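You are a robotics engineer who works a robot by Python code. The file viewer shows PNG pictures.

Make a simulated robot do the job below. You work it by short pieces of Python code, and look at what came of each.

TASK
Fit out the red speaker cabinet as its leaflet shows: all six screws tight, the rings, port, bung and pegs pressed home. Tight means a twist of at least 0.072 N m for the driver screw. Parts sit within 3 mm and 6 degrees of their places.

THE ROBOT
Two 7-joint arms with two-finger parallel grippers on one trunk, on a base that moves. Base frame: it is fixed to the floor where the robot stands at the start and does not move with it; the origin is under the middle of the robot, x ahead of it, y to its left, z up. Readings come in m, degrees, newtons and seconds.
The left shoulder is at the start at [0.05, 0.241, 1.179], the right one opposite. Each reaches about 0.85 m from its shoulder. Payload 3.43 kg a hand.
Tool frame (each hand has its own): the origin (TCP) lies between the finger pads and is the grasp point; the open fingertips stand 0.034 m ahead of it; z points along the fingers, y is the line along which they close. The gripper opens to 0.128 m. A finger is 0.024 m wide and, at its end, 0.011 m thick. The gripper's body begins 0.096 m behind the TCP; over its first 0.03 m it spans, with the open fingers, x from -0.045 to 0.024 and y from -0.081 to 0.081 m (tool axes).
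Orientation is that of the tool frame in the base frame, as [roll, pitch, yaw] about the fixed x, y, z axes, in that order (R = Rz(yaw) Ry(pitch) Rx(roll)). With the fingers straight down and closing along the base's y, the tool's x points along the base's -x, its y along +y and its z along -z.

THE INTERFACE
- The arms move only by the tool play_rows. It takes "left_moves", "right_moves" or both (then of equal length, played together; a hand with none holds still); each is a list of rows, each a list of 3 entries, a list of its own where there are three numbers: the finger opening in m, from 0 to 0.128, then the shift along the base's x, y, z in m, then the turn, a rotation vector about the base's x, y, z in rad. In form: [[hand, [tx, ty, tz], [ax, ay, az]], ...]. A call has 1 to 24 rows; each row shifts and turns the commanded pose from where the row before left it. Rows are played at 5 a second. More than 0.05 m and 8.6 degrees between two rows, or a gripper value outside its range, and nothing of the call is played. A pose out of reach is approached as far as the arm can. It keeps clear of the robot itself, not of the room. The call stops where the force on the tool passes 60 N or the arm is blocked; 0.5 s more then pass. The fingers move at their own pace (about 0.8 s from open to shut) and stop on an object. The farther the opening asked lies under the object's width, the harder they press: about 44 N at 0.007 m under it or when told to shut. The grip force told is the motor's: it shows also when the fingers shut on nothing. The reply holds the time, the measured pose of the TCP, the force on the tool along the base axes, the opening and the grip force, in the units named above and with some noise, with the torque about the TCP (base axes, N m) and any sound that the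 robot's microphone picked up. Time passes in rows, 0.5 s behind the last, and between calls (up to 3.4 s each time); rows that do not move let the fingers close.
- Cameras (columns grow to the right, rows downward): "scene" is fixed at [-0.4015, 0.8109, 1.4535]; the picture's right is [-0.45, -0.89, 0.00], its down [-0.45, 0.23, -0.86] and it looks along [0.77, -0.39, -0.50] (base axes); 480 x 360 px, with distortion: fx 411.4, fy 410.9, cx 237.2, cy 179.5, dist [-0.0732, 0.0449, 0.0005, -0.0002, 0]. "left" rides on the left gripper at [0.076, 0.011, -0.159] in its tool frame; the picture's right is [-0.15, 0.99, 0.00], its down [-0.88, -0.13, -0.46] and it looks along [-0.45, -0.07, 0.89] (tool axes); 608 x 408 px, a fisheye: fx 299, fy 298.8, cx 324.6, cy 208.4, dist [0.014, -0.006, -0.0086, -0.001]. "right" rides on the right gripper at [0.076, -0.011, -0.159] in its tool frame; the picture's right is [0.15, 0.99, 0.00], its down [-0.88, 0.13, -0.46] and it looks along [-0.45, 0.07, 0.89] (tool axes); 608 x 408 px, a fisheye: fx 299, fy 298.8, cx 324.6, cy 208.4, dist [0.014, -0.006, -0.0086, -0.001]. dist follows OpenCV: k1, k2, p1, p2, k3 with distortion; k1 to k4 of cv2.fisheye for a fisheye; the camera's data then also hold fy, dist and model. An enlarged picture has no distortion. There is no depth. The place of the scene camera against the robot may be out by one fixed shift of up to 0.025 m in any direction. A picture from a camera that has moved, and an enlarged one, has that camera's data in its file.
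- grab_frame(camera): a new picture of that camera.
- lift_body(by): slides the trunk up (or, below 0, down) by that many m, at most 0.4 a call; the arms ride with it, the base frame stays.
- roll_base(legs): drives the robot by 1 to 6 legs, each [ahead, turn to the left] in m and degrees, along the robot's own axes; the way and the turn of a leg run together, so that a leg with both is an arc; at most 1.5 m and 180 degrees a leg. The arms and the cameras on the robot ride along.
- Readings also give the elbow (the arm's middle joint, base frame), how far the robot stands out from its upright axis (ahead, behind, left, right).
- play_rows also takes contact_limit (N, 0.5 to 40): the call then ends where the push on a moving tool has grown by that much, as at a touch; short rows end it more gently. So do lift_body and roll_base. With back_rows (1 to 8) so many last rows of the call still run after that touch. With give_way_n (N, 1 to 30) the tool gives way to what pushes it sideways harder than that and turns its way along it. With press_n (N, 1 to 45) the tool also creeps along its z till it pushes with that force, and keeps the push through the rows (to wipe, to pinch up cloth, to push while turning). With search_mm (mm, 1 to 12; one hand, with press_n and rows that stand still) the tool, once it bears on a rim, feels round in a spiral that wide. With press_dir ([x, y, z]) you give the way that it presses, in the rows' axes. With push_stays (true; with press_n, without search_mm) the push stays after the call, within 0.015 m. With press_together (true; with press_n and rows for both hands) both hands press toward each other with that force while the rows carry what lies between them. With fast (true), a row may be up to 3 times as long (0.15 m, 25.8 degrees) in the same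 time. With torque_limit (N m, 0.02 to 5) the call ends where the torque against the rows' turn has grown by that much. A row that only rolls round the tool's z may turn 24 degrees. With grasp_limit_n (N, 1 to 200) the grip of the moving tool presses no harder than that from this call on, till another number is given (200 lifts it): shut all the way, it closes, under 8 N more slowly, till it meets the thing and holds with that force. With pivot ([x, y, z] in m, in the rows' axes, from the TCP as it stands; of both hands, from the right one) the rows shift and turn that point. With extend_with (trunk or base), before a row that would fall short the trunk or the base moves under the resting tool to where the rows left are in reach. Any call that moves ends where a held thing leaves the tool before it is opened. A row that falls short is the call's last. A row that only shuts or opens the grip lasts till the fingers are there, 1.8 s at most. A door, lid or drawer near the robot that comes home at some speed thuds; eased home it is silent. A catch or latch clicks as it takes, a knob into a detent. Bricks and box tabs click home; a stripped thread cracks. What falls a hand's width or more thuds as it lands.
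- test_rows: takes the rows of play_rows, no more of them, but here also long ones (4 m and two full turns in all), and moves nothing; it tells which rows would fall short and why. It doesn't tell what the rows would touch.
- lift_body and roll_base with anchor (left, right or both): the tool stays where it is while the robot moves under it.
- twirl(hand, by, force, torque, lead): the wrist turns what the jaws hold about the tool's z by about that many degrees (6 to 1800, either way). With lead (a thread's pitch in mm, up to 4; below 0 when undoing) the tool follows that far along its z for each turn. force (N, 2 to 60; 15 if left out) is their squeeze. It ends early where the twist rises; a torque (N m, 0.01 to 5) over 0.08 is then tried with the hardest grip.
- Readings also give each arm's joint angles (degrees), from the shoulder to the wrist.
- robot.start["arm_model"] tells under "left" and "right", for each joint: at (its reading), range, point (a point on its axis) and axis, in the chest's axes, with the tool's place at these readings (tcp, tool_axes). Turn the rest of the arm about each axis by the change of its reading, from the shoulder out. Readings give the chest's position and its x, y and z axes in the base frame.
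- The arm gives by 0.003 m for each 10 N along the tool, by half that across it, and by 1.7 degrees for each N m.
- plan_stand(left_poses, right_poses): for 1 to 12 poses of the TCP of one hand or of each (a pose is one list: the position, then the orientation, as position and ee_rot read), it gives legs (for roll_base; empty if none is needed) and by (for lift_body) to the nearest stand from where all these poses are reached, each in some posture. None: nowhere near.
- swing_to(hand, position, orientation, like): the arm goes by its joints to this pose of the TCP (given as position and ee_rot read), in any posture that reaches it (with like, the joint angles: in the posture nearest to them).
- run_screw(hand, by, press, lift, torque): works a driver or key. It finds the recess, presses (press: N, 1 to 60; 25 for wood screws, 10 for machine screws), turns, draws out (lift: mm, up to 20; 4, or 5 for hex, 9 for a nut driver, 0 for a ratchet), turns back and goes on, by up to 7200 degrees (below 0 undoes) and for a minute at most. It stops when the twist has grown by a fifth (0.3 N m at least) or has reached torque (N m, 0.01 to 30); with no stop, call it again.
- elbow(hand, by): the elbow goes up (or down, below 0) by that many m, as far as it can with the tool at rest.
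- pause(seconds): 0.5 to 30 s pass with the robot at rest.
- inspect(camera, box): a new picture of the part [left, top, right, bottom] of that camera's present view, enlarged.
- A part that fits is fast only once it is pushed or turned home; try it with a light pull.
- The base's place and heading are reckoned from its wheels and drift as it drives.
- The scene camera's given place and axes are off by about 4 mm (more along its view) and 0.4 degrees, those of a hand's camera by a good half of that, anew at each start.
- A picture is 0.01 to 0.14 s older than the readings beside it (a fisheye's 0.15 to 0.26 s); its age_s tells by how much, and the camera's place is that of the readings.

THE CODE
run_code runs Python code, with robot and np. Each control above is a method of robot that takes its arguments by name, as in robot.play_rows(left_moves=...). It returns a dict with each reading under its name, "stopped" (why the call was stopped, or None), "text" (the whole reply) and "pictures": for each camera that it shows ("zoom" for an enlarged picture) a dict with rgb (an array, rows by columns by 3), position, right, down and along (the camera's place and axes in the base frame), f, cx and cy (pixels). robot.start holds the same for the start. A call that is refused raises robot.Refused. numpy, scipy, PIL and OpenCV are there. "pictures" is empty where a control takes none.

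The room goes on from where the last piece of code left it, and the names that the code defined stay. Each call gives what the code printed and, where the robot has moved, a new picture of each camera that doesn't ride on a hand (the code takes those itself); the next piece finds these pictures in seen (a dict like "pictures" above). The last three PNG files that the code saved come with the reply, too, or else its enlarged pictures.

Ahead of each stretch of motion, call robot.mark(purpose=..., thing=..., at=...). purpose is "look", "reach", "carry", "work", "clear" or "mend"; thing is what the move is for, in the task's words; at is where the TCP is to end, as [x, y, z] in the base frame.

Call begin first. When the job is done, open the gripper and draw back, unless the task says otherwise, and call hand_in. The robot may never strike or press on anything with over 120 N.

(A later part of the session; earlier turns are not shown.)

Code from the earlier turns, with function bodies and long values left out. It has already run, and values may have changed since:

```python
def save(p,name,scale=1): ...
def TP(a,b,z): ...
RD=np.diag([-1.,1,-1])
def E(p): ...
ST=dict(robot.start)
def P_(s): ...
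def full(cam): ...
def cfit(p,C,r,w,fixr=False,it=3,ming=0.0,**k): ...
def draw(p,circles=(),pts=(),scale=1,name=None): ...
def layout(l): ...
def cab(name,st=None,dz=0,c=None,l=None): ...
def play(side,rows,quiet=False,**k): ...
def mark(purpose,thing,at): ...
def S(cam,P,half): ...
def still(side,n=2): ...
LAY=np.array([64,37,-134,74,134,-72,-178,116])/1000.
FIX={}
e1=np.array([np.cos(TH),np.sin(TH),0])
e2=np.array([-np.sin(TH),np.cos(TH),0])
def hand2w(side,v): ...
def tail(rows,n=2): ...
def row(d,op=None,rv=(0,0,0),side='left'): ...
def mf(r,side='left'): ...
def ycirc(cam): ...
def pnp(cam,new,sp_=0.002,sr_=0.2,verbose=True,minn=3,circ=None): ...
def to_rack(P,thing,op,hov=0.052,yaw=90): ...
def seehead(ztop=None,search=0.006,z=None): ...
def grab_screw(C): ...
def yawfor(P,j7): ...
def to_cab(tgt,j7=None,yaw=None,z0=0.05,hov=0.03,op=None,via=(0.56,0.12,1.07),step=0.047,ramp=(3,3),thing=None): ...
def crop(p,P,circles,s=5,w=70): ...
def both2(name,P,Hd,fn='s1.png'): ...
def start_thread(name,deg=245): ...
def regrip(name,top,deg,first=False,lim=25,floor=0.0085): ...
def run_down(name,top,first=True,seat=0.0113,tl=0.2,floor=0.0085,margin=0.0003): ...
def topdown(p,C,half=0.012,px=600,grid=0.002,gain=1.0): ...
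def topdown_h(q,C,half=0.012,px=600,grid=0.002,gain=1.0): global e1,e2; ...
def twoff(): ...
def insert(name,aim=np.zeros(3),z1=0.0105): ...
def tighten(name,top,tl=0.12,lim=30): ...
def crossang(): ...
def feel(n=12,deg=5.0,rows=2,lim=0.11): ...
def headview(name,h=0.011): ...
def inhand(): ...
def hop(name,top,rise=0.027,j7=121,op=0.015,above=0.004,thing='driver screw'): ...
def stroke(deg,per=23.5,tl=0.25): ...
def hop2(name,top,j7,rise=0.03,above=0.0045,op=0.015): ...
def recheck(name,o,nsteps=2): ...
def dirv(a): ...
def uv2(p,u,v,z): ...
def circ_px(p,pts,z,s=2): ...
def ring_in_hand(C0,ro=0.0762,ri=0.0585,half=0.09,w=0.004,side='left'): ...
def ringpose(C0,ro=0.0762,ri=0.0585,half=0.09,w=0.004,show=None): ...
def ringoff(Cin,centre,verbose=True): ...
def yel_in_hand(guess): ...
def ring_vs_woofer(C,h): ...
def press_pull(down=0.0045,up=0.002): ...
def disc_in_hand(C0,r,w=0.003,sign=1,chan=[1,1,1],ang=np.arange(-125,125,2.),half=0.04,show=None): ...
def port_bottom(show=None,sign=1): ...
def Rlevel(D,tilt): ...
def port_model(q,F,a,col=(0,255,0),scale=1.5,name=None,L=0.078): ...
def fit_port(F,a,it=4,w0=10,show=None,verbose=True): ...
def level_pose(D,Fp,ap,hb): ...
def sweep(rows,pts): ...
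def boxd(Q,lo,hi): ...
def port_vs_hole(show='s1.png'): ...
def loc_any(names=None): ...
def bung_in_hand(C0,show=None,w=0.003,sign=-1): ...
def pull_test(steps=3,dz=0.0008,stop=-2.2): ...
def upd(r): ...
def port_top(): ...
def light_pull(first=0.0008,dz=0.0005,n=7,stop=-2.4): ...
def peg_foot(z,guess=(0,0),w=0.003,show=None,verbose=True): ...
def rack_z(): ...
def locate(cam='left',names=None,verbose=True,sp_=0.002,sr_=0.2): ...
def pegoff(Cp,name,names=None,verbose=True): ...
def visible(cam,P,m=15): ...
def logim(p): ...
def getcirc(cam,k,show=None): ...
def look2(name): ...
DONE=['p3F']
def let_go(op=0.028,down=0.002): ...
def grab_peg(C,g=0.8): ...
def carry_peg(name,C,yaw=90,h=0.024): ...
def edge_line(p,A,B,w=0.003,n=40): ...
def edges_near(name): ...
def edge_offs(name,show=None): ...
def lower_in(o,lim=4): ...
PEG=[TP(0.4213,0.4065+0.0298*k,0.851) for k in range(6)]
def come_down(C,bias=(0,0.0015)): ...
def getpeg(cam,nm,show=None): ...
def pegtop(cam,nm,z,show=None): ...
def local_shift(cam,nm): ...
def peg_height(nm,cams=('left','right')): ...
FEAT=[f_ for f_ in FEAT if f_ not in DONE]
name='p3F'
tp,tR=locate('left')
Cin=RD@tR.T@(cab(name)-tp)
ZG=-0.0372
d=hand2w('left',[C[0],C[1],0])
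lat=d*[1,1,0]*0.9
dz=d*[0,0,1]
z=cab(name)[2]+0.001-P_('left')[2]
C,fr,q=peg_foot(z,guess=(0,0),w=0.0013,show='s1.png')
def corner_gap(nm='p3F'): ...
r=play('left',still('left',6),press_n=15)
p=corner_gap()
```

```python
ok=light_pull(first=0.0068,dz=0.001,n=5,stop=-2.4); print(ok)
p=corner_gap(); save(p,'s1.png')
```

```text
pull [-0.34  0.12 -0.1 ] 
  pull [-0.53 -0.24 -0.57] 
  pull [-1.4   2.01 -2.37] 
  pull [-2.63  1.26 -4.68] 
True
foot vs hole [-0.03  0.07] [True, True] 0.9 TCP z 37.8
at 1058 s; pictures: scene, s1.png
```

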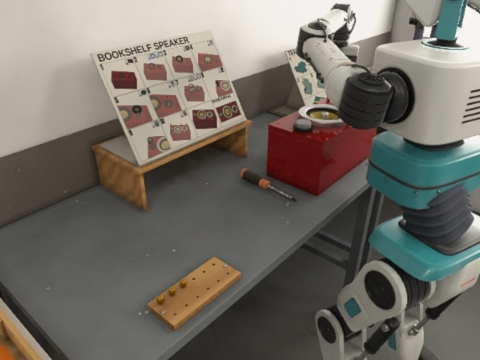

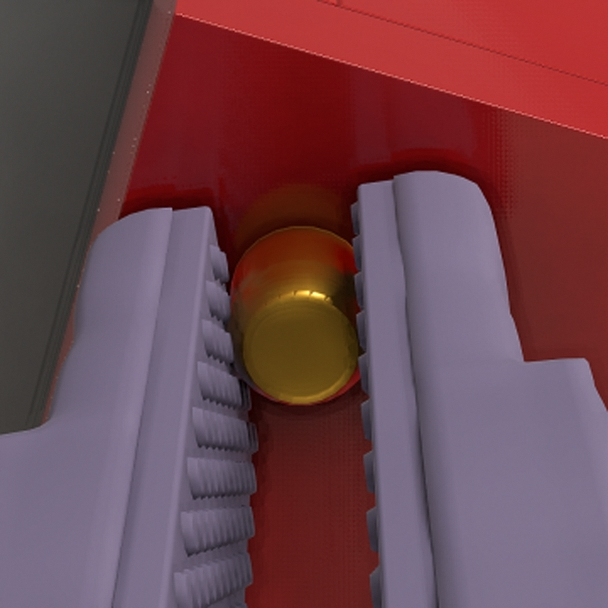

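```python
ZG=-0.0368
let_go(down=0.0025)
k=3
r=to_rack(PEG[k],'gold peg',0.028,hov=0.048); print(r['stopped'])
z0=rack_z(); print(z0); C,fr,q=peg_foot(z0+0.0019,show='s1.png')
print(np.round(E(P_('left')+hand2w('left',C)),4))
locate('right')
for nm in DONE:
    C1,r1,res,fr_,p=pegtop('right',nm,0.0145); sh,got=local_shift('right',nm); d=C1-p['position']; print(nm,np.round(E(C1-sh-cab(nm))*1000,2),got,np.round(E(d/-d[2])[:2],2))
```

```text
open 0.0274 [0.2, -0.4, -0.6]
t 1064.1 | left E [0.4215 0.4994 0.8984] yaw 90.4 rot [-179.8    0.1] F [-0.3, 0.5, 0.6] M [-0.01, 0.04, -0.01] open 0.0274 grip 0.1 q [  89  138  -98  106  -92   81 -101] | left joints allow a turn about the tool's z of: [70.0, -270.0]
None
-0.06485635081339003
foot [ -2.87  -0.82 -62.96] res 0.02 fr 1.00 free r 6.44
[0.4225 0.4966 0.8358]
right ['p2N'] [('T', 102)] dt [ 0.3  2.7 -0.8] dr [-0.05  0.07  0.22] res 0.1
p3F [-0.23 -0.38 14.5 ] [True, True] [0.94 0.64]
p3N [-0.31 -0.68 14.5 ] [True, True] [0.43 0.63]
p2F [-0.63 -0.39 14.5 ] [True] [0.93 0.99]
at 1065 s; pictures: scene, s1.png
```

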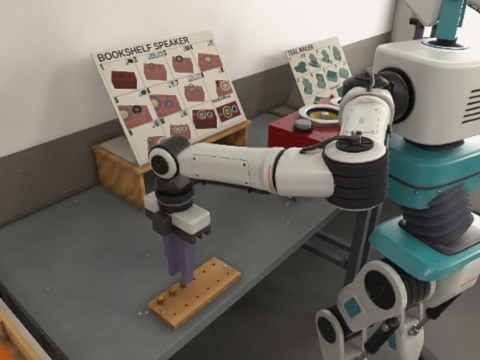

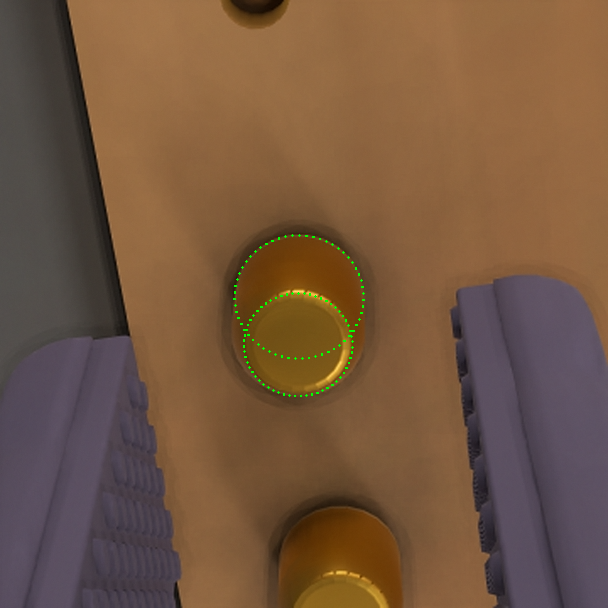

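```python
C,fr=come_down(C,bias=(-0.0005,0.001))
assert fr>0.8 and np.abs(C[:2]).max()<0.004
zf=grab_peg(C); print(zf, np.round(E(P_('left')),4))
C,fr,q=peg_foot(zf,w=0.001,guess=(C[0]*0.2,0),show='s2.png')
```

```text
foot [  0.66   1.22 -37.39] res 0.02 fr 1.00 free r 6.50
opening 0.012 18.9 [-0.4, 0.0, -0.3]
-0.03691457925182075 [0.4227 0.4965 0.8724]
foot [  0.45  -0.06 -36.91] res 0.02 fr 0.96 free r 6.30
at 1069 s; pictures: scene, s1.png, s2.png
```

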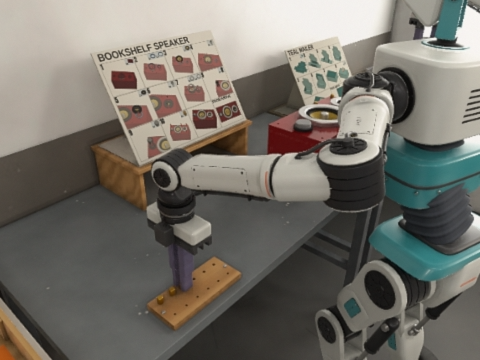

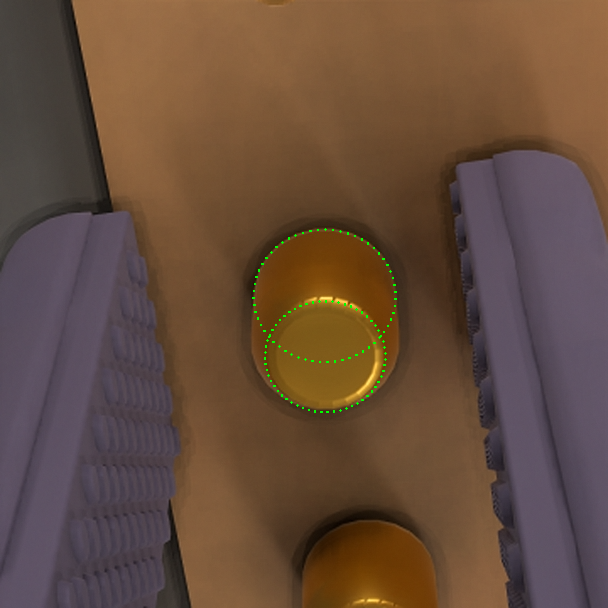

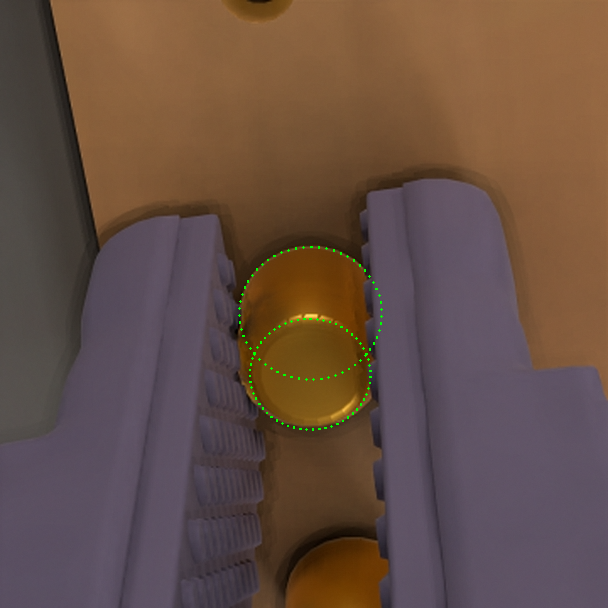

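```python
name='p2N'
r=carry_peg(name,C,yaw=55,h=0.025)
Cp,fr,q=peg_foot(zf,w=0.001,guess=C[:2])
save(full('left'),'s2.png',1.5)
o,tR=pegoff(Cp,name)
EO,hh=edge_offs(name,show='s3.png')
p=S('left',cab(name),0.012); topdown(p,cab(name),half=0.008,px=640,grid=0.001,gain=1.8).save('s1.png')
```

```text
t 1074.6 | left E [ 0.4313 -0.2358  1.0491] yaw 54.9 rot [180.    0.2] F [0.5, -0.1, -0.8] M [-0.01, 0.0, 0.02] open 0.0116 grip 25.9 q [103   6 -83 100 -76  96  -9] | left_mean force: [0.09, 0.0, -0.2] | right_mean force: [0.16, -0.38, -0.14] | left joints allow a turn about the tool's z of: [160.0, -220.0]
foot [  0.32  -0.26 -36.91] res 0.06 fr 0.80 free r 6.10
left ['p2N'] [('T', 120)] dt [1.  0.2 0.2] dr [-0.01  0.1   0.12] res 0.3
   off [ 0.65  0.33 24.3 ] tilt [ 0.11 -0.07] z by reading 23.3
{'side': array([ 0.08, -0.  , -0.  ])} hole [ 0.01 -0.    0.  ] 3.35 0.86
at 1075 s; pictures: scene, s2.png, s3.png, s1.png
```

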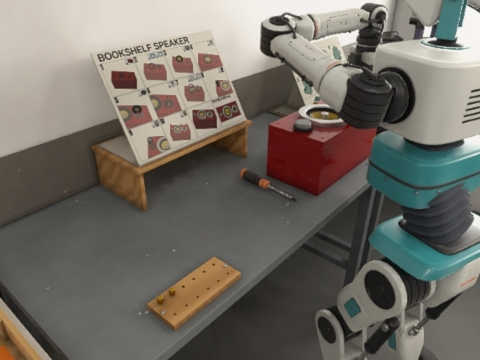

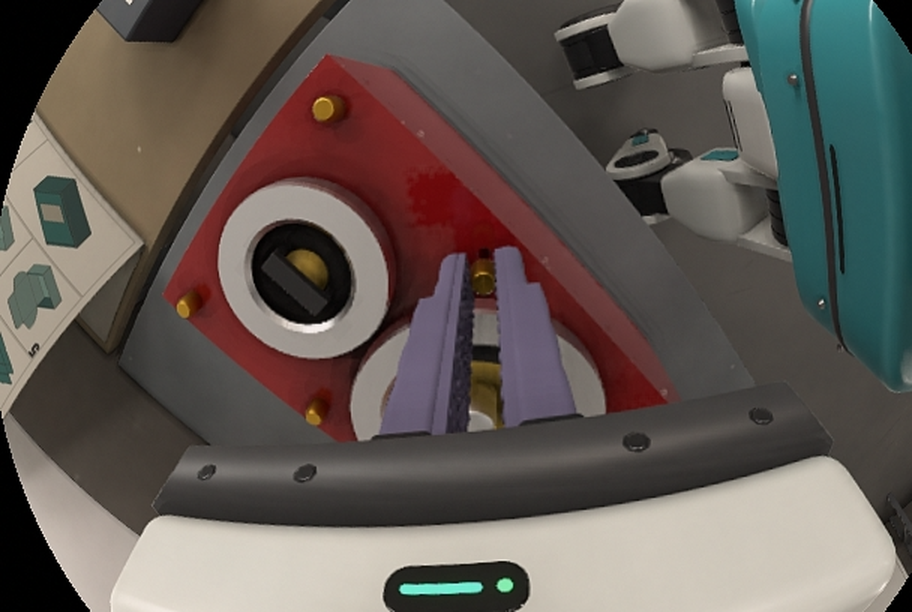

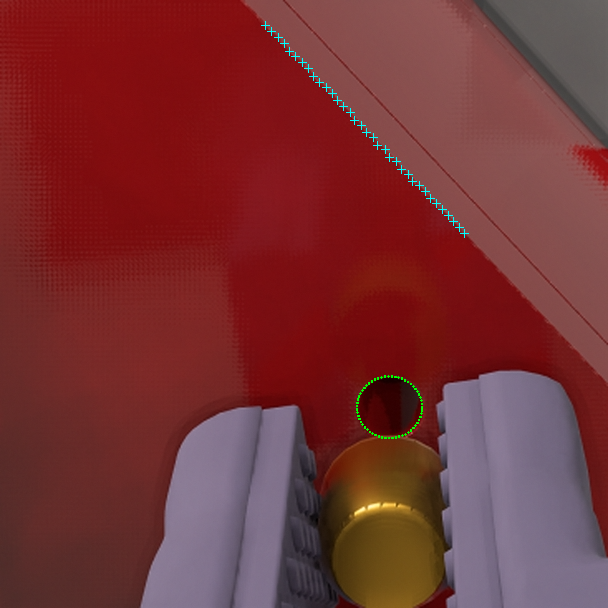

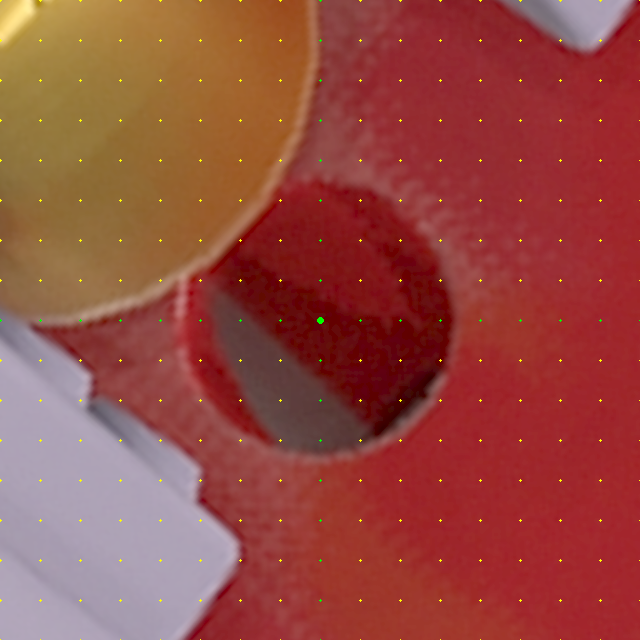

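```python
d=-o*[0.3,0.3,1]+[0,0,0.0115]
r=play('left',tail([row(d*[0.7,0.7,0.4]),row(d*[0.3,0.3,0.4]),row(d*[0,0,0.2])],3),contact_limit=3,quiet=True); print(r['stopped'],mf(r))
o,tR=pegoff(Cp,name); EO2,h2=edge_offs(name)
p=S('left',cab(name),0.012); topdown(p,cab(name),half=0.008,px=640,grid=0.001,gain=1.8).save('s1.png')
```

```text
None [ 0.27 -0.05  0.08]
left [] [('T', 120)] dt [ 1.3  0.2 -0.3] dr [ 0.01 -0.   -0.07] res 0.0
   off [ 1.03  0.49 11.75] tilt [ 0.1  -0.16] z by reading 11.2
{'side': array([ 0.28, -0.  , -0.  ])} hole [0.62 0.43 0.  ] 3.72 0.7
at 1076 s; pictures: scene, s1.png
```

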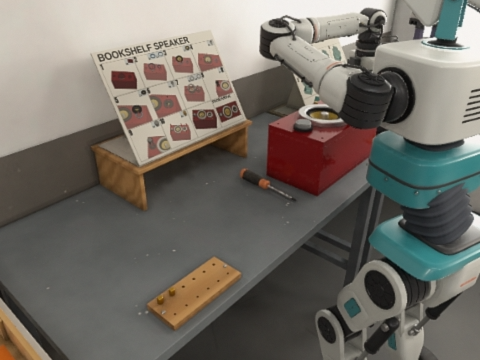

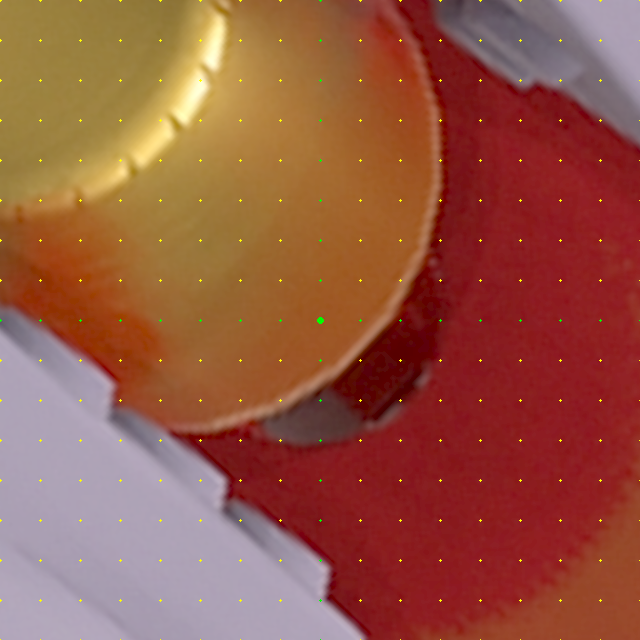

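```python
o_=o-(0.00025*e1+0.0003*e2)
r=lower_in(o_*[1.3,1.3,1])
o,tR=pegoff(Cp,name); EO3,_=edge_offs(name); look2(name)
```

```text
stopped in row 5 (left hand): the force on the tool changed by as much as was asked; the commanded pose now lies on the row's line, as far along as the tool got [-0.1  0.1 -0.4] [-0.03, 0.0, 0.04]
left [] [('T', 120)] dt [ 0.9  0.6 -0.3] dr [ 0.06 -0.    0.09] res 0.0
   off [0.42 0.09 6.32] tilt [ 0.09 -0.05] z by reading 5.5
{'side': array([ 0.13, -0.  , -0.  ])} hole [-0.89  0.46  0.  ] 3.42 0.7
left [] [('T', 120)] dt [ 0.9  0.6 -0.3] dr [ 0.05 -0.    0.09] res 0.0
right [] [('T', 103)] dt [ 0.6  2.5 -1. ] dr [-0.06  0.05  0.27] res 0.0
TCP over face [-0.01 -0.09 43.23] reading [-0.79 -1.6  42.43]
at 1078 s; pictures: scene, s1.png, s2.png
```

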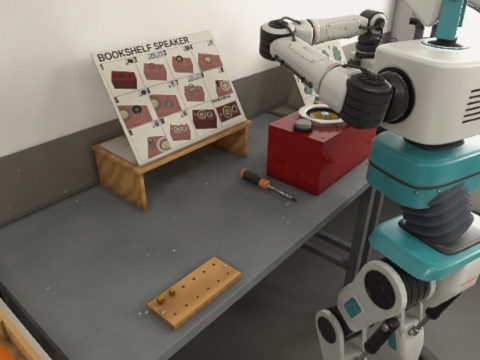

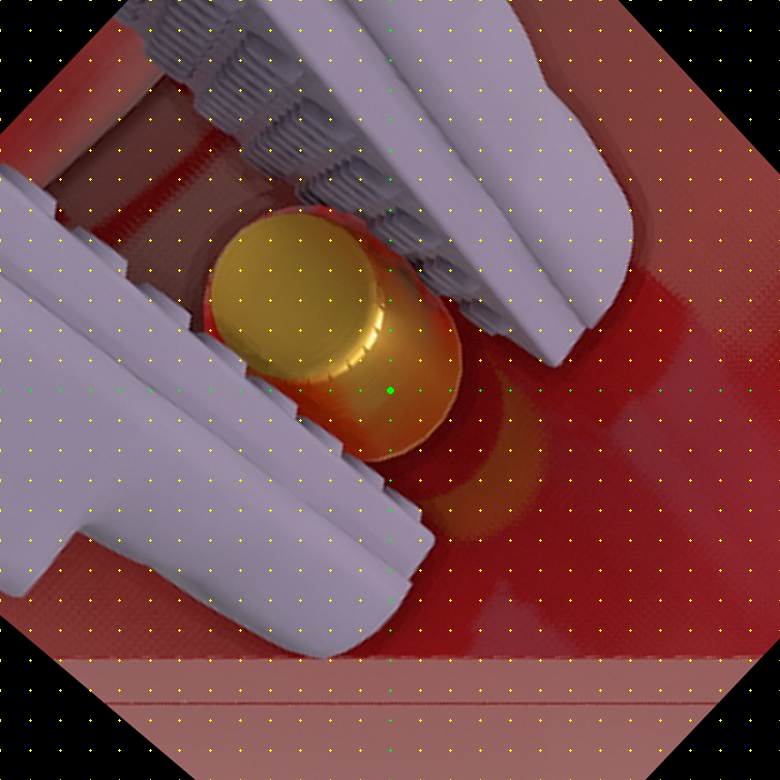

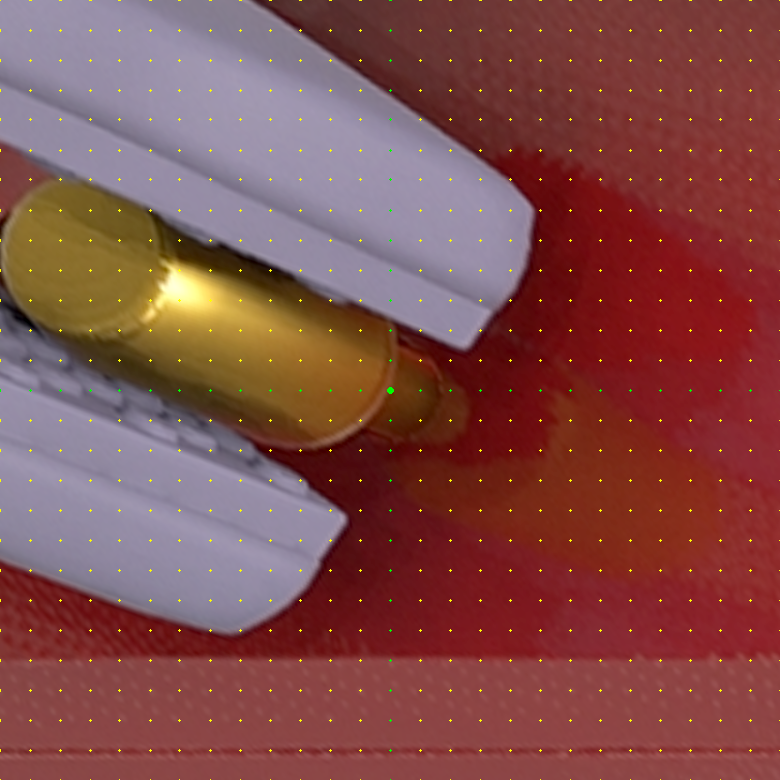

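```python
r=play('left',still('left',7),press_n=15); print(mf(r))
o,tR=pegoff(Cp,name); look2(name)
```

```text
** heard snap at 1079.2
t 1079.2 | left E [ 0.4305 -0.2362  1.0261] yaw 55.0 rot [-179.7    0. ] F [2.0, 1.1, 15.4] M [0.07, 0.0, 0.02] open 0.0116 grip 26.0 q [100   6 -85 102 -79  94  -8] | left_mean force: [0.79, 0.79, 9.93] | right_mean force: [-0.05, -0.07, -0.06] | left joints allow a turn about the tool's z of: [160.0, -220.0] | heard: snap
[0.79 0.79 9.93]
left [] [('T', 120)] dt [ 1.7  0.3 -0.6] dr [ 0.02 -0.   -0.1 ] res 0.0
   off [ 0.74  0.41 -0.12] tilt [-0.18 -0.37] z by reading 0.3
left [] [('T', 120)] dt [ 1.7  0.3 -0.6] dr [ 0.02 -0.   -0.1 ] res 0.0
right [] [('T', 103)] dt [0.7 1.9 0.4] dr [ 0.    0.01 -0.01] res 0.0
TCP over face [ 0.11  0.41 36.79] reading [-1.21 -2.39 37.23]
at 1079 s; pictures: scene, s1.png, s2.png
```

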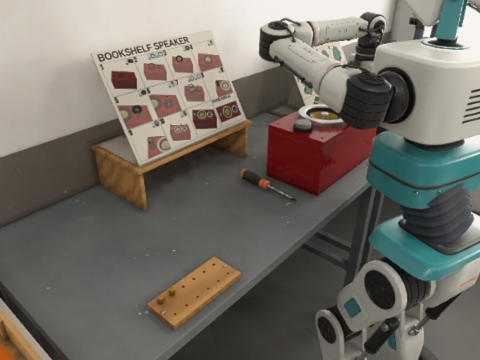

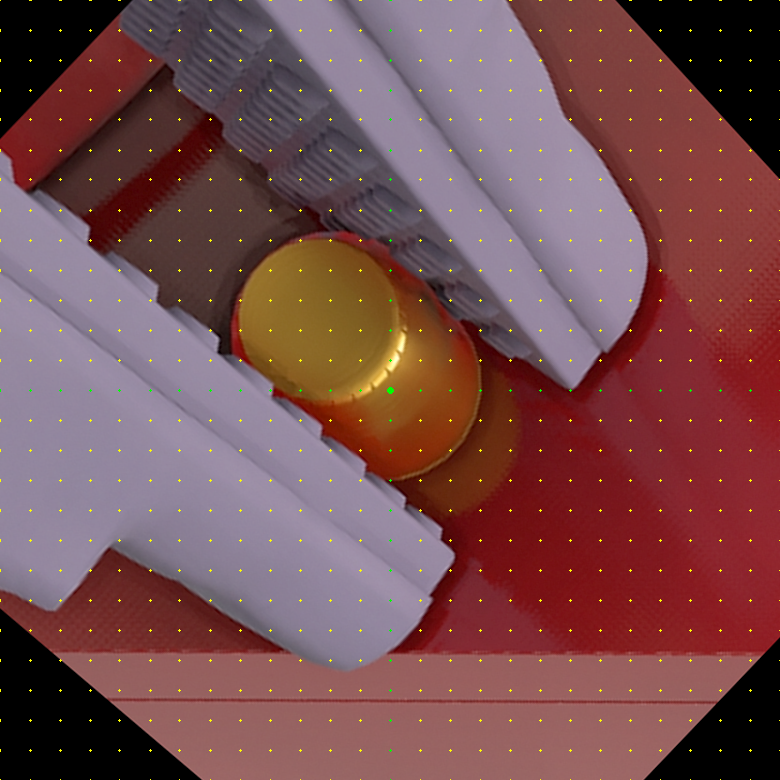

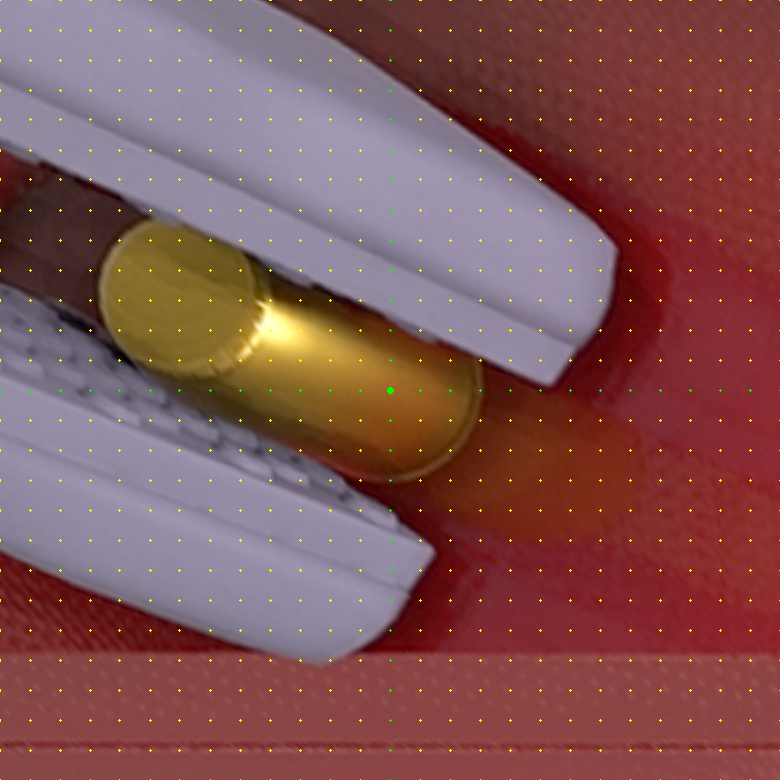

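```python
ok=light_pull(first=0.0074,dz=0.0011,n=5,stop=-2.4); print(ok)
o,tR=pegoff(Cp,name); look2(name)
```

```text
pull [0.3  0.16 0.18] 
  pull [-0.36 -0.32 -5.48] 
True
left [] [('T', 120)] dt [ 0.5  0.8 -0.2] dr [ 0.04 -0.02  0.22] res 0.0
   off [ 0.46 -0.08 -0.09] tilt [ 0.15 -0.04] z by reading 0.3
left [] [('T', 120)] dt [ 0.5  0.8 -0.2] dr [ 0.04 -0.02  0.22] res 0.0
right [] [('T', 102)] dt [ 0.5  2.2 -0.6] dr [0.   0.03 0.25] res 0.0
TCP over face [ 0.03 -0.29 36.83] reading [-1.1  -2.65 37.23]
at 1081 s; pictures: scene, s1.png, s2.png
```

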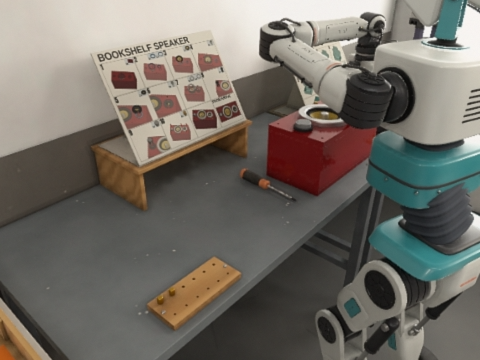

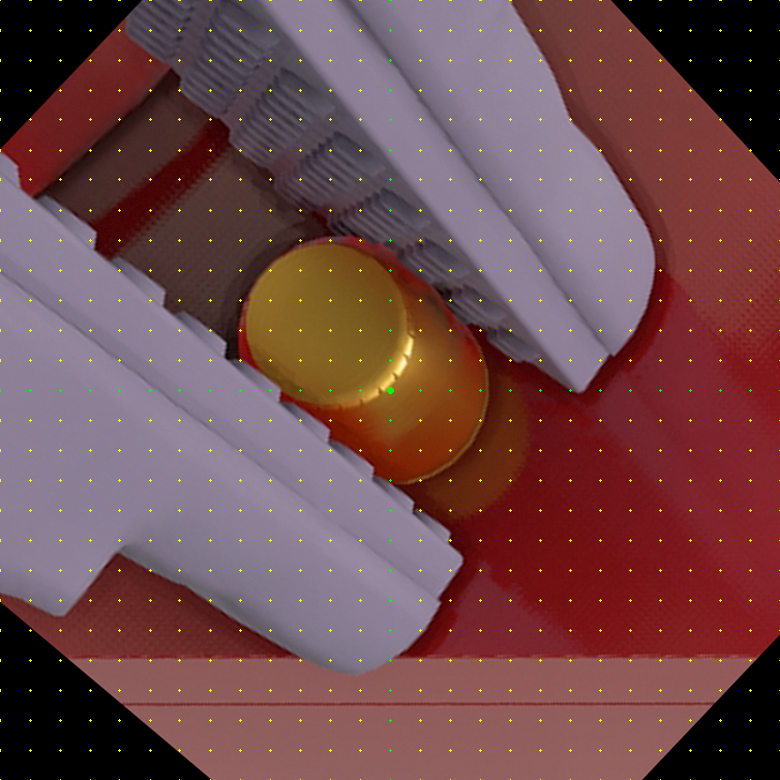

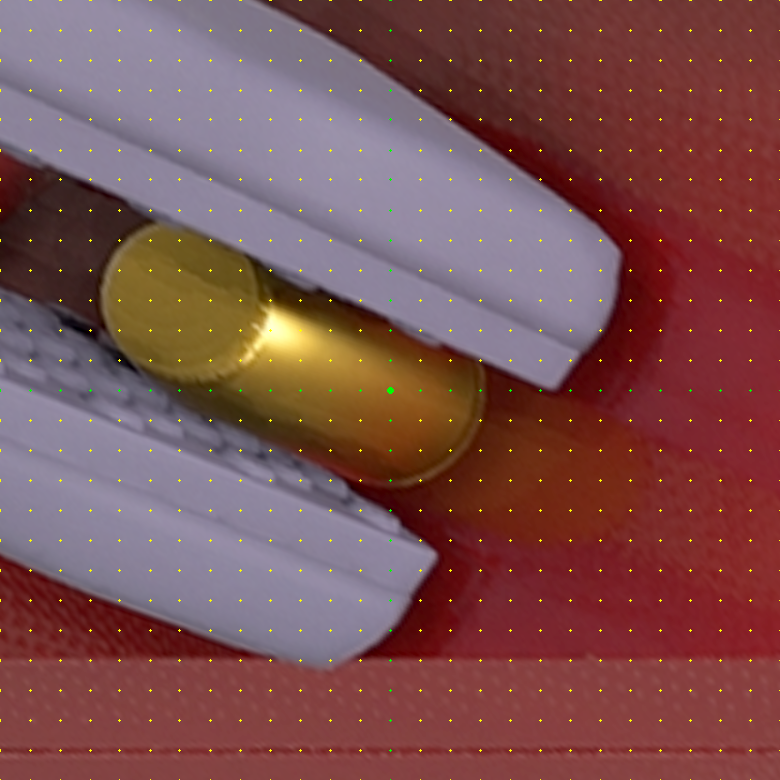

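```python
DONE.append('p2N'); FEAT=[f_ for f_ in FEAT if f_ not in DONE]
let_go(down=0.0017)
PEG=[TP(0.4218,0.4065+0.03*k,0.851) for k in range(6)]
k=4
r=to_rack(PEG[k],'gold peg',0.028,hov=0.048); print(r['stopped'])
z0=rack_z(); print(z0); C,fr,q=peg_foot(z0+0.0019,show='s1.png')
print(np.round(E(P_('left')+hand2w('left',C)),4))
```

```text
open 0.0277 [0.4, -0.3, -0.3]
t 1086.6 | left E [0.4199 0.5271 0.8997] yaw 90.0 rot [-179.9    0.3] F [0.4, 0.2, -0.2] M [0.01, 0.0, 0.01] open 0.0277 grip 0.1 q [  90  136  -98   99  -91   82 -106] | left_mean force: [-0.33, 0.28, -0.28] | right_mean force: [0.13, -0.03, -0.03] | left joints allow a turn about the tool's z of: [60.0, -280.0]
None
-0.06630537182798524
foot [ -1.81  -2.22 -64.41] res 0.02 fr 1.00 free r 6.43
[0.4222 0.5257 0.8353]
at 1087 s; pictures: scene, s1.png
```

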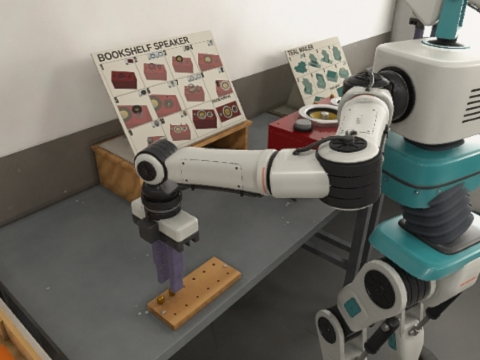

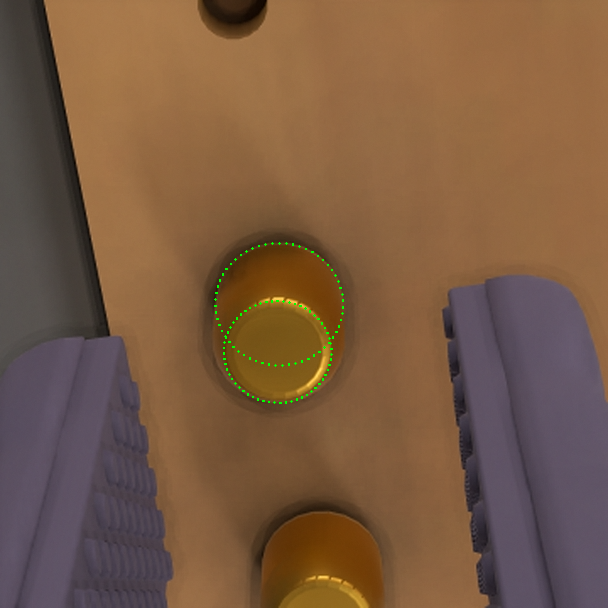

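```python
C,fr=come_down(C,bias=(-0.0006,0.0))
assert fr>0.8 and np.abs(C[:2]).max()<0.004
zf=grab_peg(C); print(zf, np.round(E(P_('left')),4))
C,fr,q=peg_foot(zf,w=0.001,guess=(C[0]*0.2,0),show='s2.png')
```

```text
foot [  0.87   0.54 -35.27] res 0.03 fr 1.00 free r 6.42
opening 0.0115 25.5 [-0.2, -0.5, 0.4]
-0.03654717173371859 [0.4231 0.5258 0.8728]
foot [  0.92  -0.02 -36.55] res 0.03 fr 0.91 free r 6.31
at 1090 s; pictures: scene, s1.png, s2.png
```

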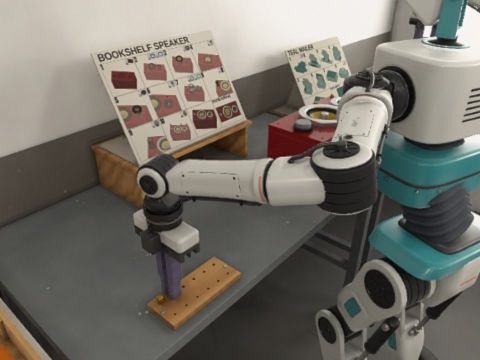

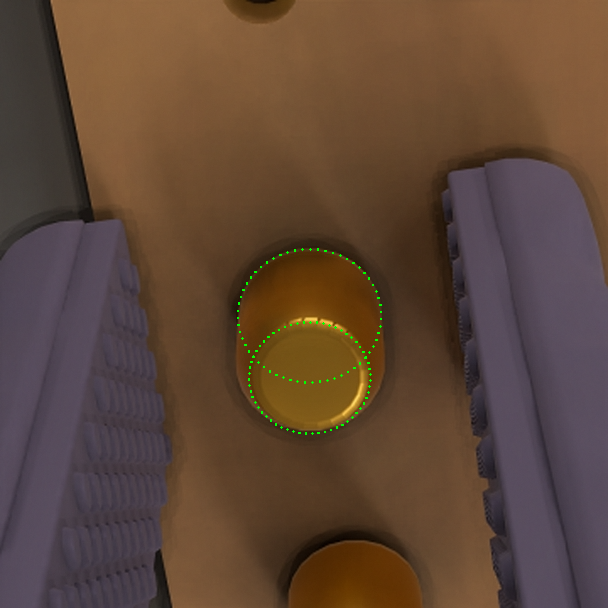

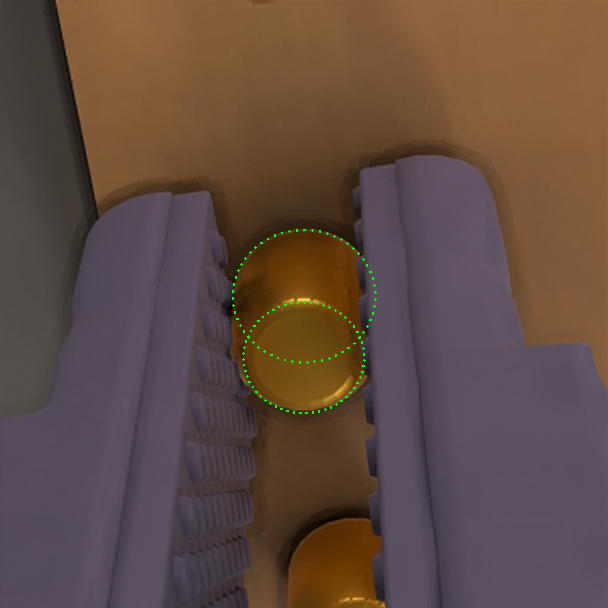

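```python
name='p1F'
r=carry_peg(name,C,yaw=90,h=0.026)
Cp,fr,q=peg_foot(zf,w=0.001,guess=C[:2])
save(full('left'),'s2.png',1.5)
o,tR=pegoff(Cp,name)
EO,hh=edge_offs(name,show='s3.png')
p=S('left',cab(name),0.012); topdown(p,cab(name),half=0.008,px=640,grid=0.001,gain=1.8).save('s1.png')
```

```text
t 1094.9 | left E [ 0.5782 -0.0317  1.0519] yaw 90.2 rot [179.7  -0.3] F [0.6, -0.5, -0.2] M [0.01, 0.01, 0.0] open 0.0115 grip 25.2 q [100  48 -81 111 -78 102  -4] | left_mean force: [0.08, -0.27, -0.42] | right_mean force: [-0.07, -0.04, 0.27] | left joints allow a turn about the tool's z of: [170.0, -180.0]
foot [  0.78   0.2  -36.55] res 0.07 fr 0.84 free r 5.97
left ['p1N'] [] dt [ 0.9 -0.1 -0.6] dr [-0.01 -0.05 -0.02] res 0.0
   off [ 0.15 -1.25 26.76] tilt [-0.34  0.26] z by reading 26.5
{'side': array([-0.4,  0. ,  0. ])} hole [-0.31 -0.73  0.  ] 2.98 0.79
at 1095 s; pictures: scene, s2.png, s3.png, s1.png
```

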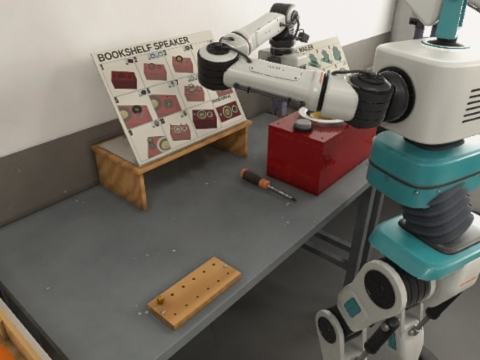

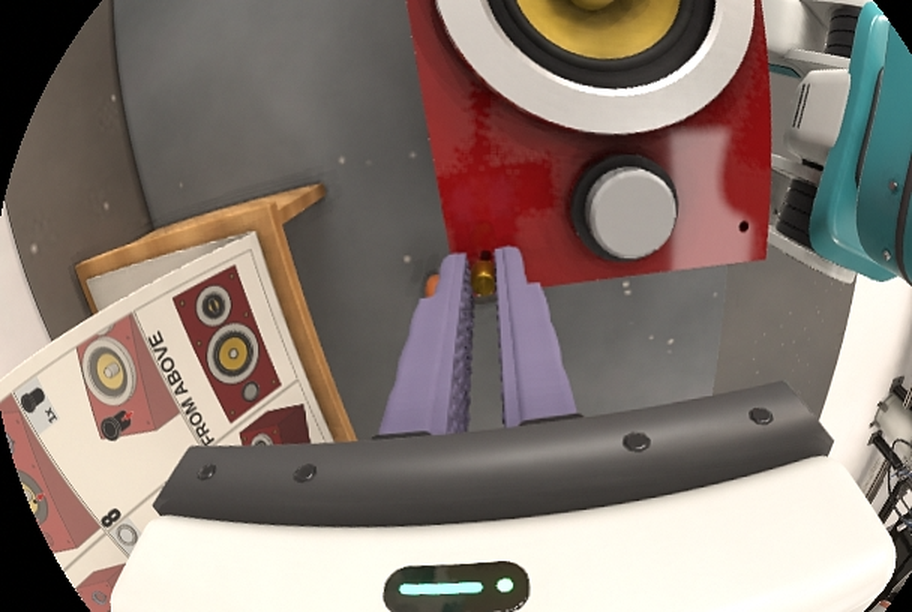

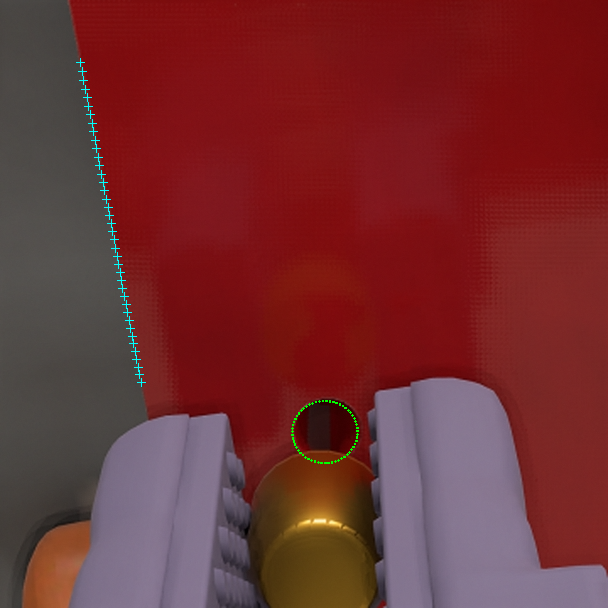

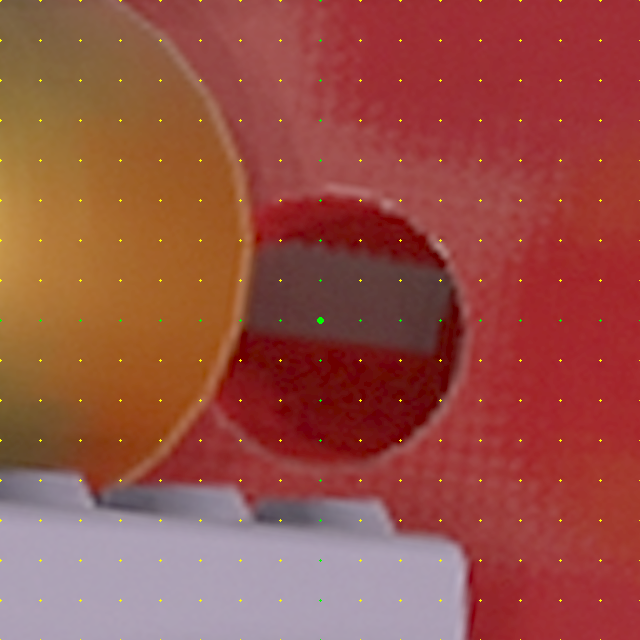

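```python
hh=-0.00019*e1-0.00023*e2
pb=S('left',cab('port',dz=0.02),0.032)
Cb,rb,res,fr,Q=cfit(pb,cab('port',dz=0.021),0.0195,0.003,chan=[1,1,1],sign=-1,n=120,ming=1,it=4); print(np.round(E(Cb-cab('port'))*1000,2),rb,res,fr)
draw(pb,[],Q,name='s1.png')
pe=S('left',cab((0.03,0.15)),0.04); g=edge_line(pe,cab((0.005,0.156)),cab((0.045,0.156))); print(g[1]*g[2]@e2 if g else None)
draw(pe,[],g[0] if g else [],name='s2.png')
```

```text
[ 0.33 -0.55 21.  ] 0.021705441791087028 0.03133956605662 0.9416666666666667
-0.0002570774783106049
at 1095 s; pictures: s1.png, s2.png
```

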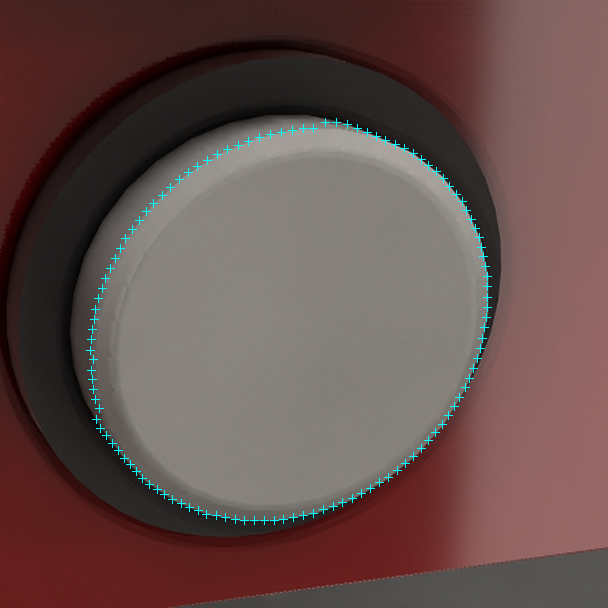

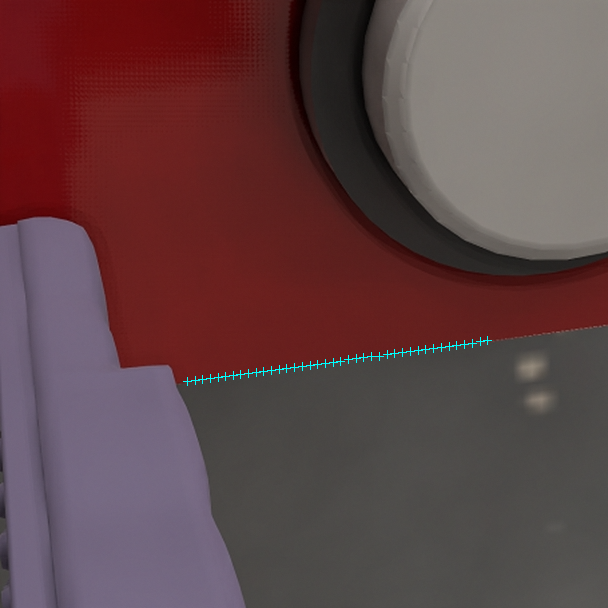

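```python
def end_edge(name):
    su=np.sign(layout(LAY)[name][0])
    pe=S('left',cab((su*0.03,0.15)),0.04); g=edge_line(pe,cab((su*0.0,0.156)),cab((su*0.038,0.156))); return g[1]*g[2]
EE=end_edge(name)
d=-(o-hh)*[0.85,0.85,1]+[0,0,0.0115]
r=play('left',tail([row(d*[0.7,0.7,0.4]),row(d*[0.3,0.3,0.4]),row(d*[0,0,0.2])],3),contact_limit=3,quiet=True); print(r['stopped'],mf(r))
def local_off(name):
    o,tR=pegoff(Cp,name); EO2,h2=edge_offs(name); EE2=end_edge(name)
    h=hh+(EO2['side']-EO['side'])+(EE2-EE); print('hole now',np.round(E(h)*1000,2),'peg vs hole',np.round(E(o-h)*1000,2)); return o-h
o_=local_off(name)
p=S('left',cab(name),0.012); topdown(p,cab(name),half=0.008,px=640,grid=0.001,gain=1.8).save('s1.png')
```

```text
None [ 0.07 -0.56 -0.09]
left ['p1N'] [] dt [ 0.9 -0.1 -0.7] dr [-0.01 -0.05  0.01] res 0.0
   off [ 0.75  1.15 11.36] tilt [-0.35  0.28] z by reading 11.5
{'side': array([-0.06,  0.  ,  0.  ])} hole [0.04 0.56 0.  ] 4.06 0.7
hole now [ 0.15 -0.1   0.  ] peg vs hole [ 0.6   1.25 11.36]
at 1096 s; pictures: scene, s1.png
```

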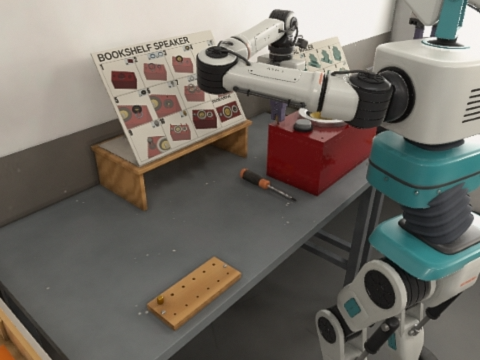

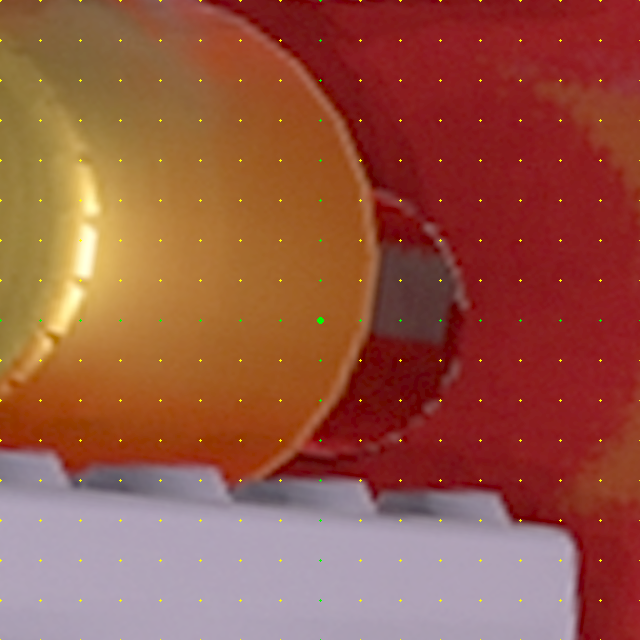

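```python
r=lower_in(o_*[1.35,1.35,1])
o_=local_off(name); look2(name)
```

```text
stopped in row 4 (left hand): the force on the tool changed by as much as was asked; the commanded pose now lies on the row's line, as far along as the tool got [-0.6 -0.4 -1.2] [-0.03, 0.04, -0.02]
left ['p1N'] [] dt [ 0.2  0.1 -0.1] dr [ 0.   -0.01 -0.06] res 0.0
   off [ 0.23 -0.41  7.82] tilt [-0.26  0.4 ] z by reading 7.9
{'side': array([ 0.1, -0. , -0. ])} hole [-0.48 -0.37  0.  ] 3.43 0.62
hole now [ 0.31 -0.36  0.  ] peg vs hole [-0.08 -0.05  7.82]
left ['p1N'] [] dt [ 0.2  0.1 -0.2] dr [ 0.   -0.01 -0.06] res 0.0
right [] [('T', 104)] dt [ 0.5  2.3 -0.7] dr [-0.    0.03  0.23] res 0.0
609 is not a number from 0 to 608
TCP over face [ 0.69 -1.03 44.37] reading [-0.5  -1.75 44.43]
at 1098 s; pictures: scene, s1.png
```

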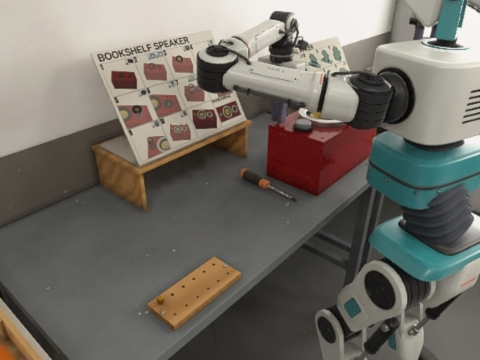

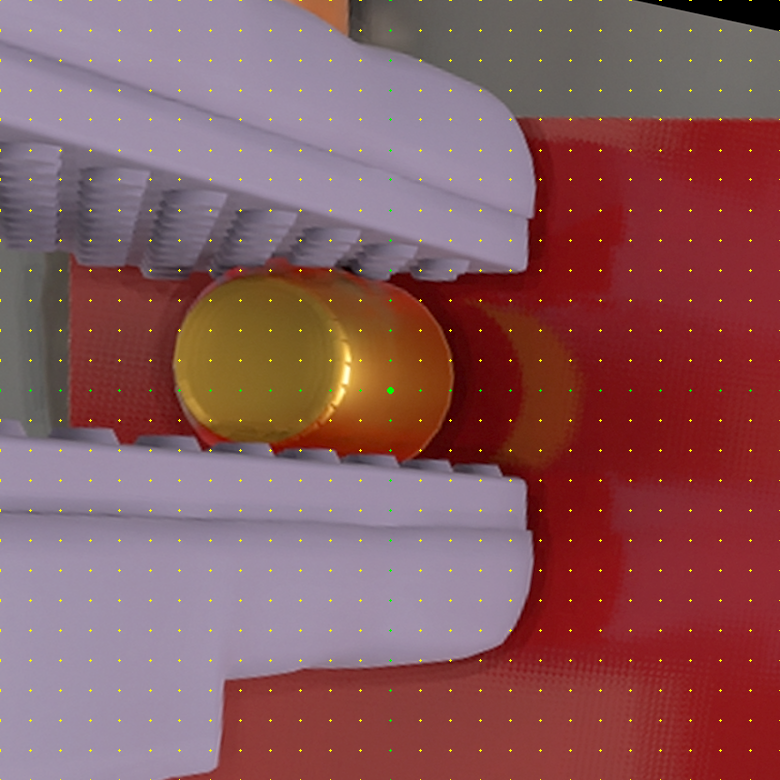

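```python
r=play('left',still('left',7),press_n=15); print(mf(r))
def look1(name):
    locate('left',verbose=False); pl=S('left',cab(name),0.028); topdown(pl,cab(name),half=0.026,px=780,gain=1.3).save('s1.png')
o_=local_off(name); look1(name)
```

```text
** heard snap at 1099.5
t 1099.5 | left E [ 0.5795 -0.03    1.0247] yaw 90.2 rot [179.7  -0.4] F [-3.7, 1.4, 14.9] M [0.03, 0.15, 0.03] open 0.0115 grip 25.7 q [ 98  49 -84 112 -80  99  -4] | left_mean force: [-3.6, 0.34, 9.17] | right_mean force: [0.14, -0.04, 0.36] | left joints allow a turn about the tool's z of: [160.0, -180.0] | heard: snap
[-3.6   0.34  9.17]
left ['p1N'] [] dt [ 0.6 -0.5 -0.5] dr [-0.02 -0.04  0.16] res 0.0
   off [-0.46  0.52 -0.19] tilt [-0.29  0.28] z by reading -0.7
{'side': array([-0.51,  0.  ,  0.  ])} hole [ 0.44 -0.79  0.  ] 3.76 0.47
hole now [-0.3  -0.02  0.  ] peg vs hole [-0.16  0.54 -0.19]
at 1099 s; pictures: scene, s1.png
```

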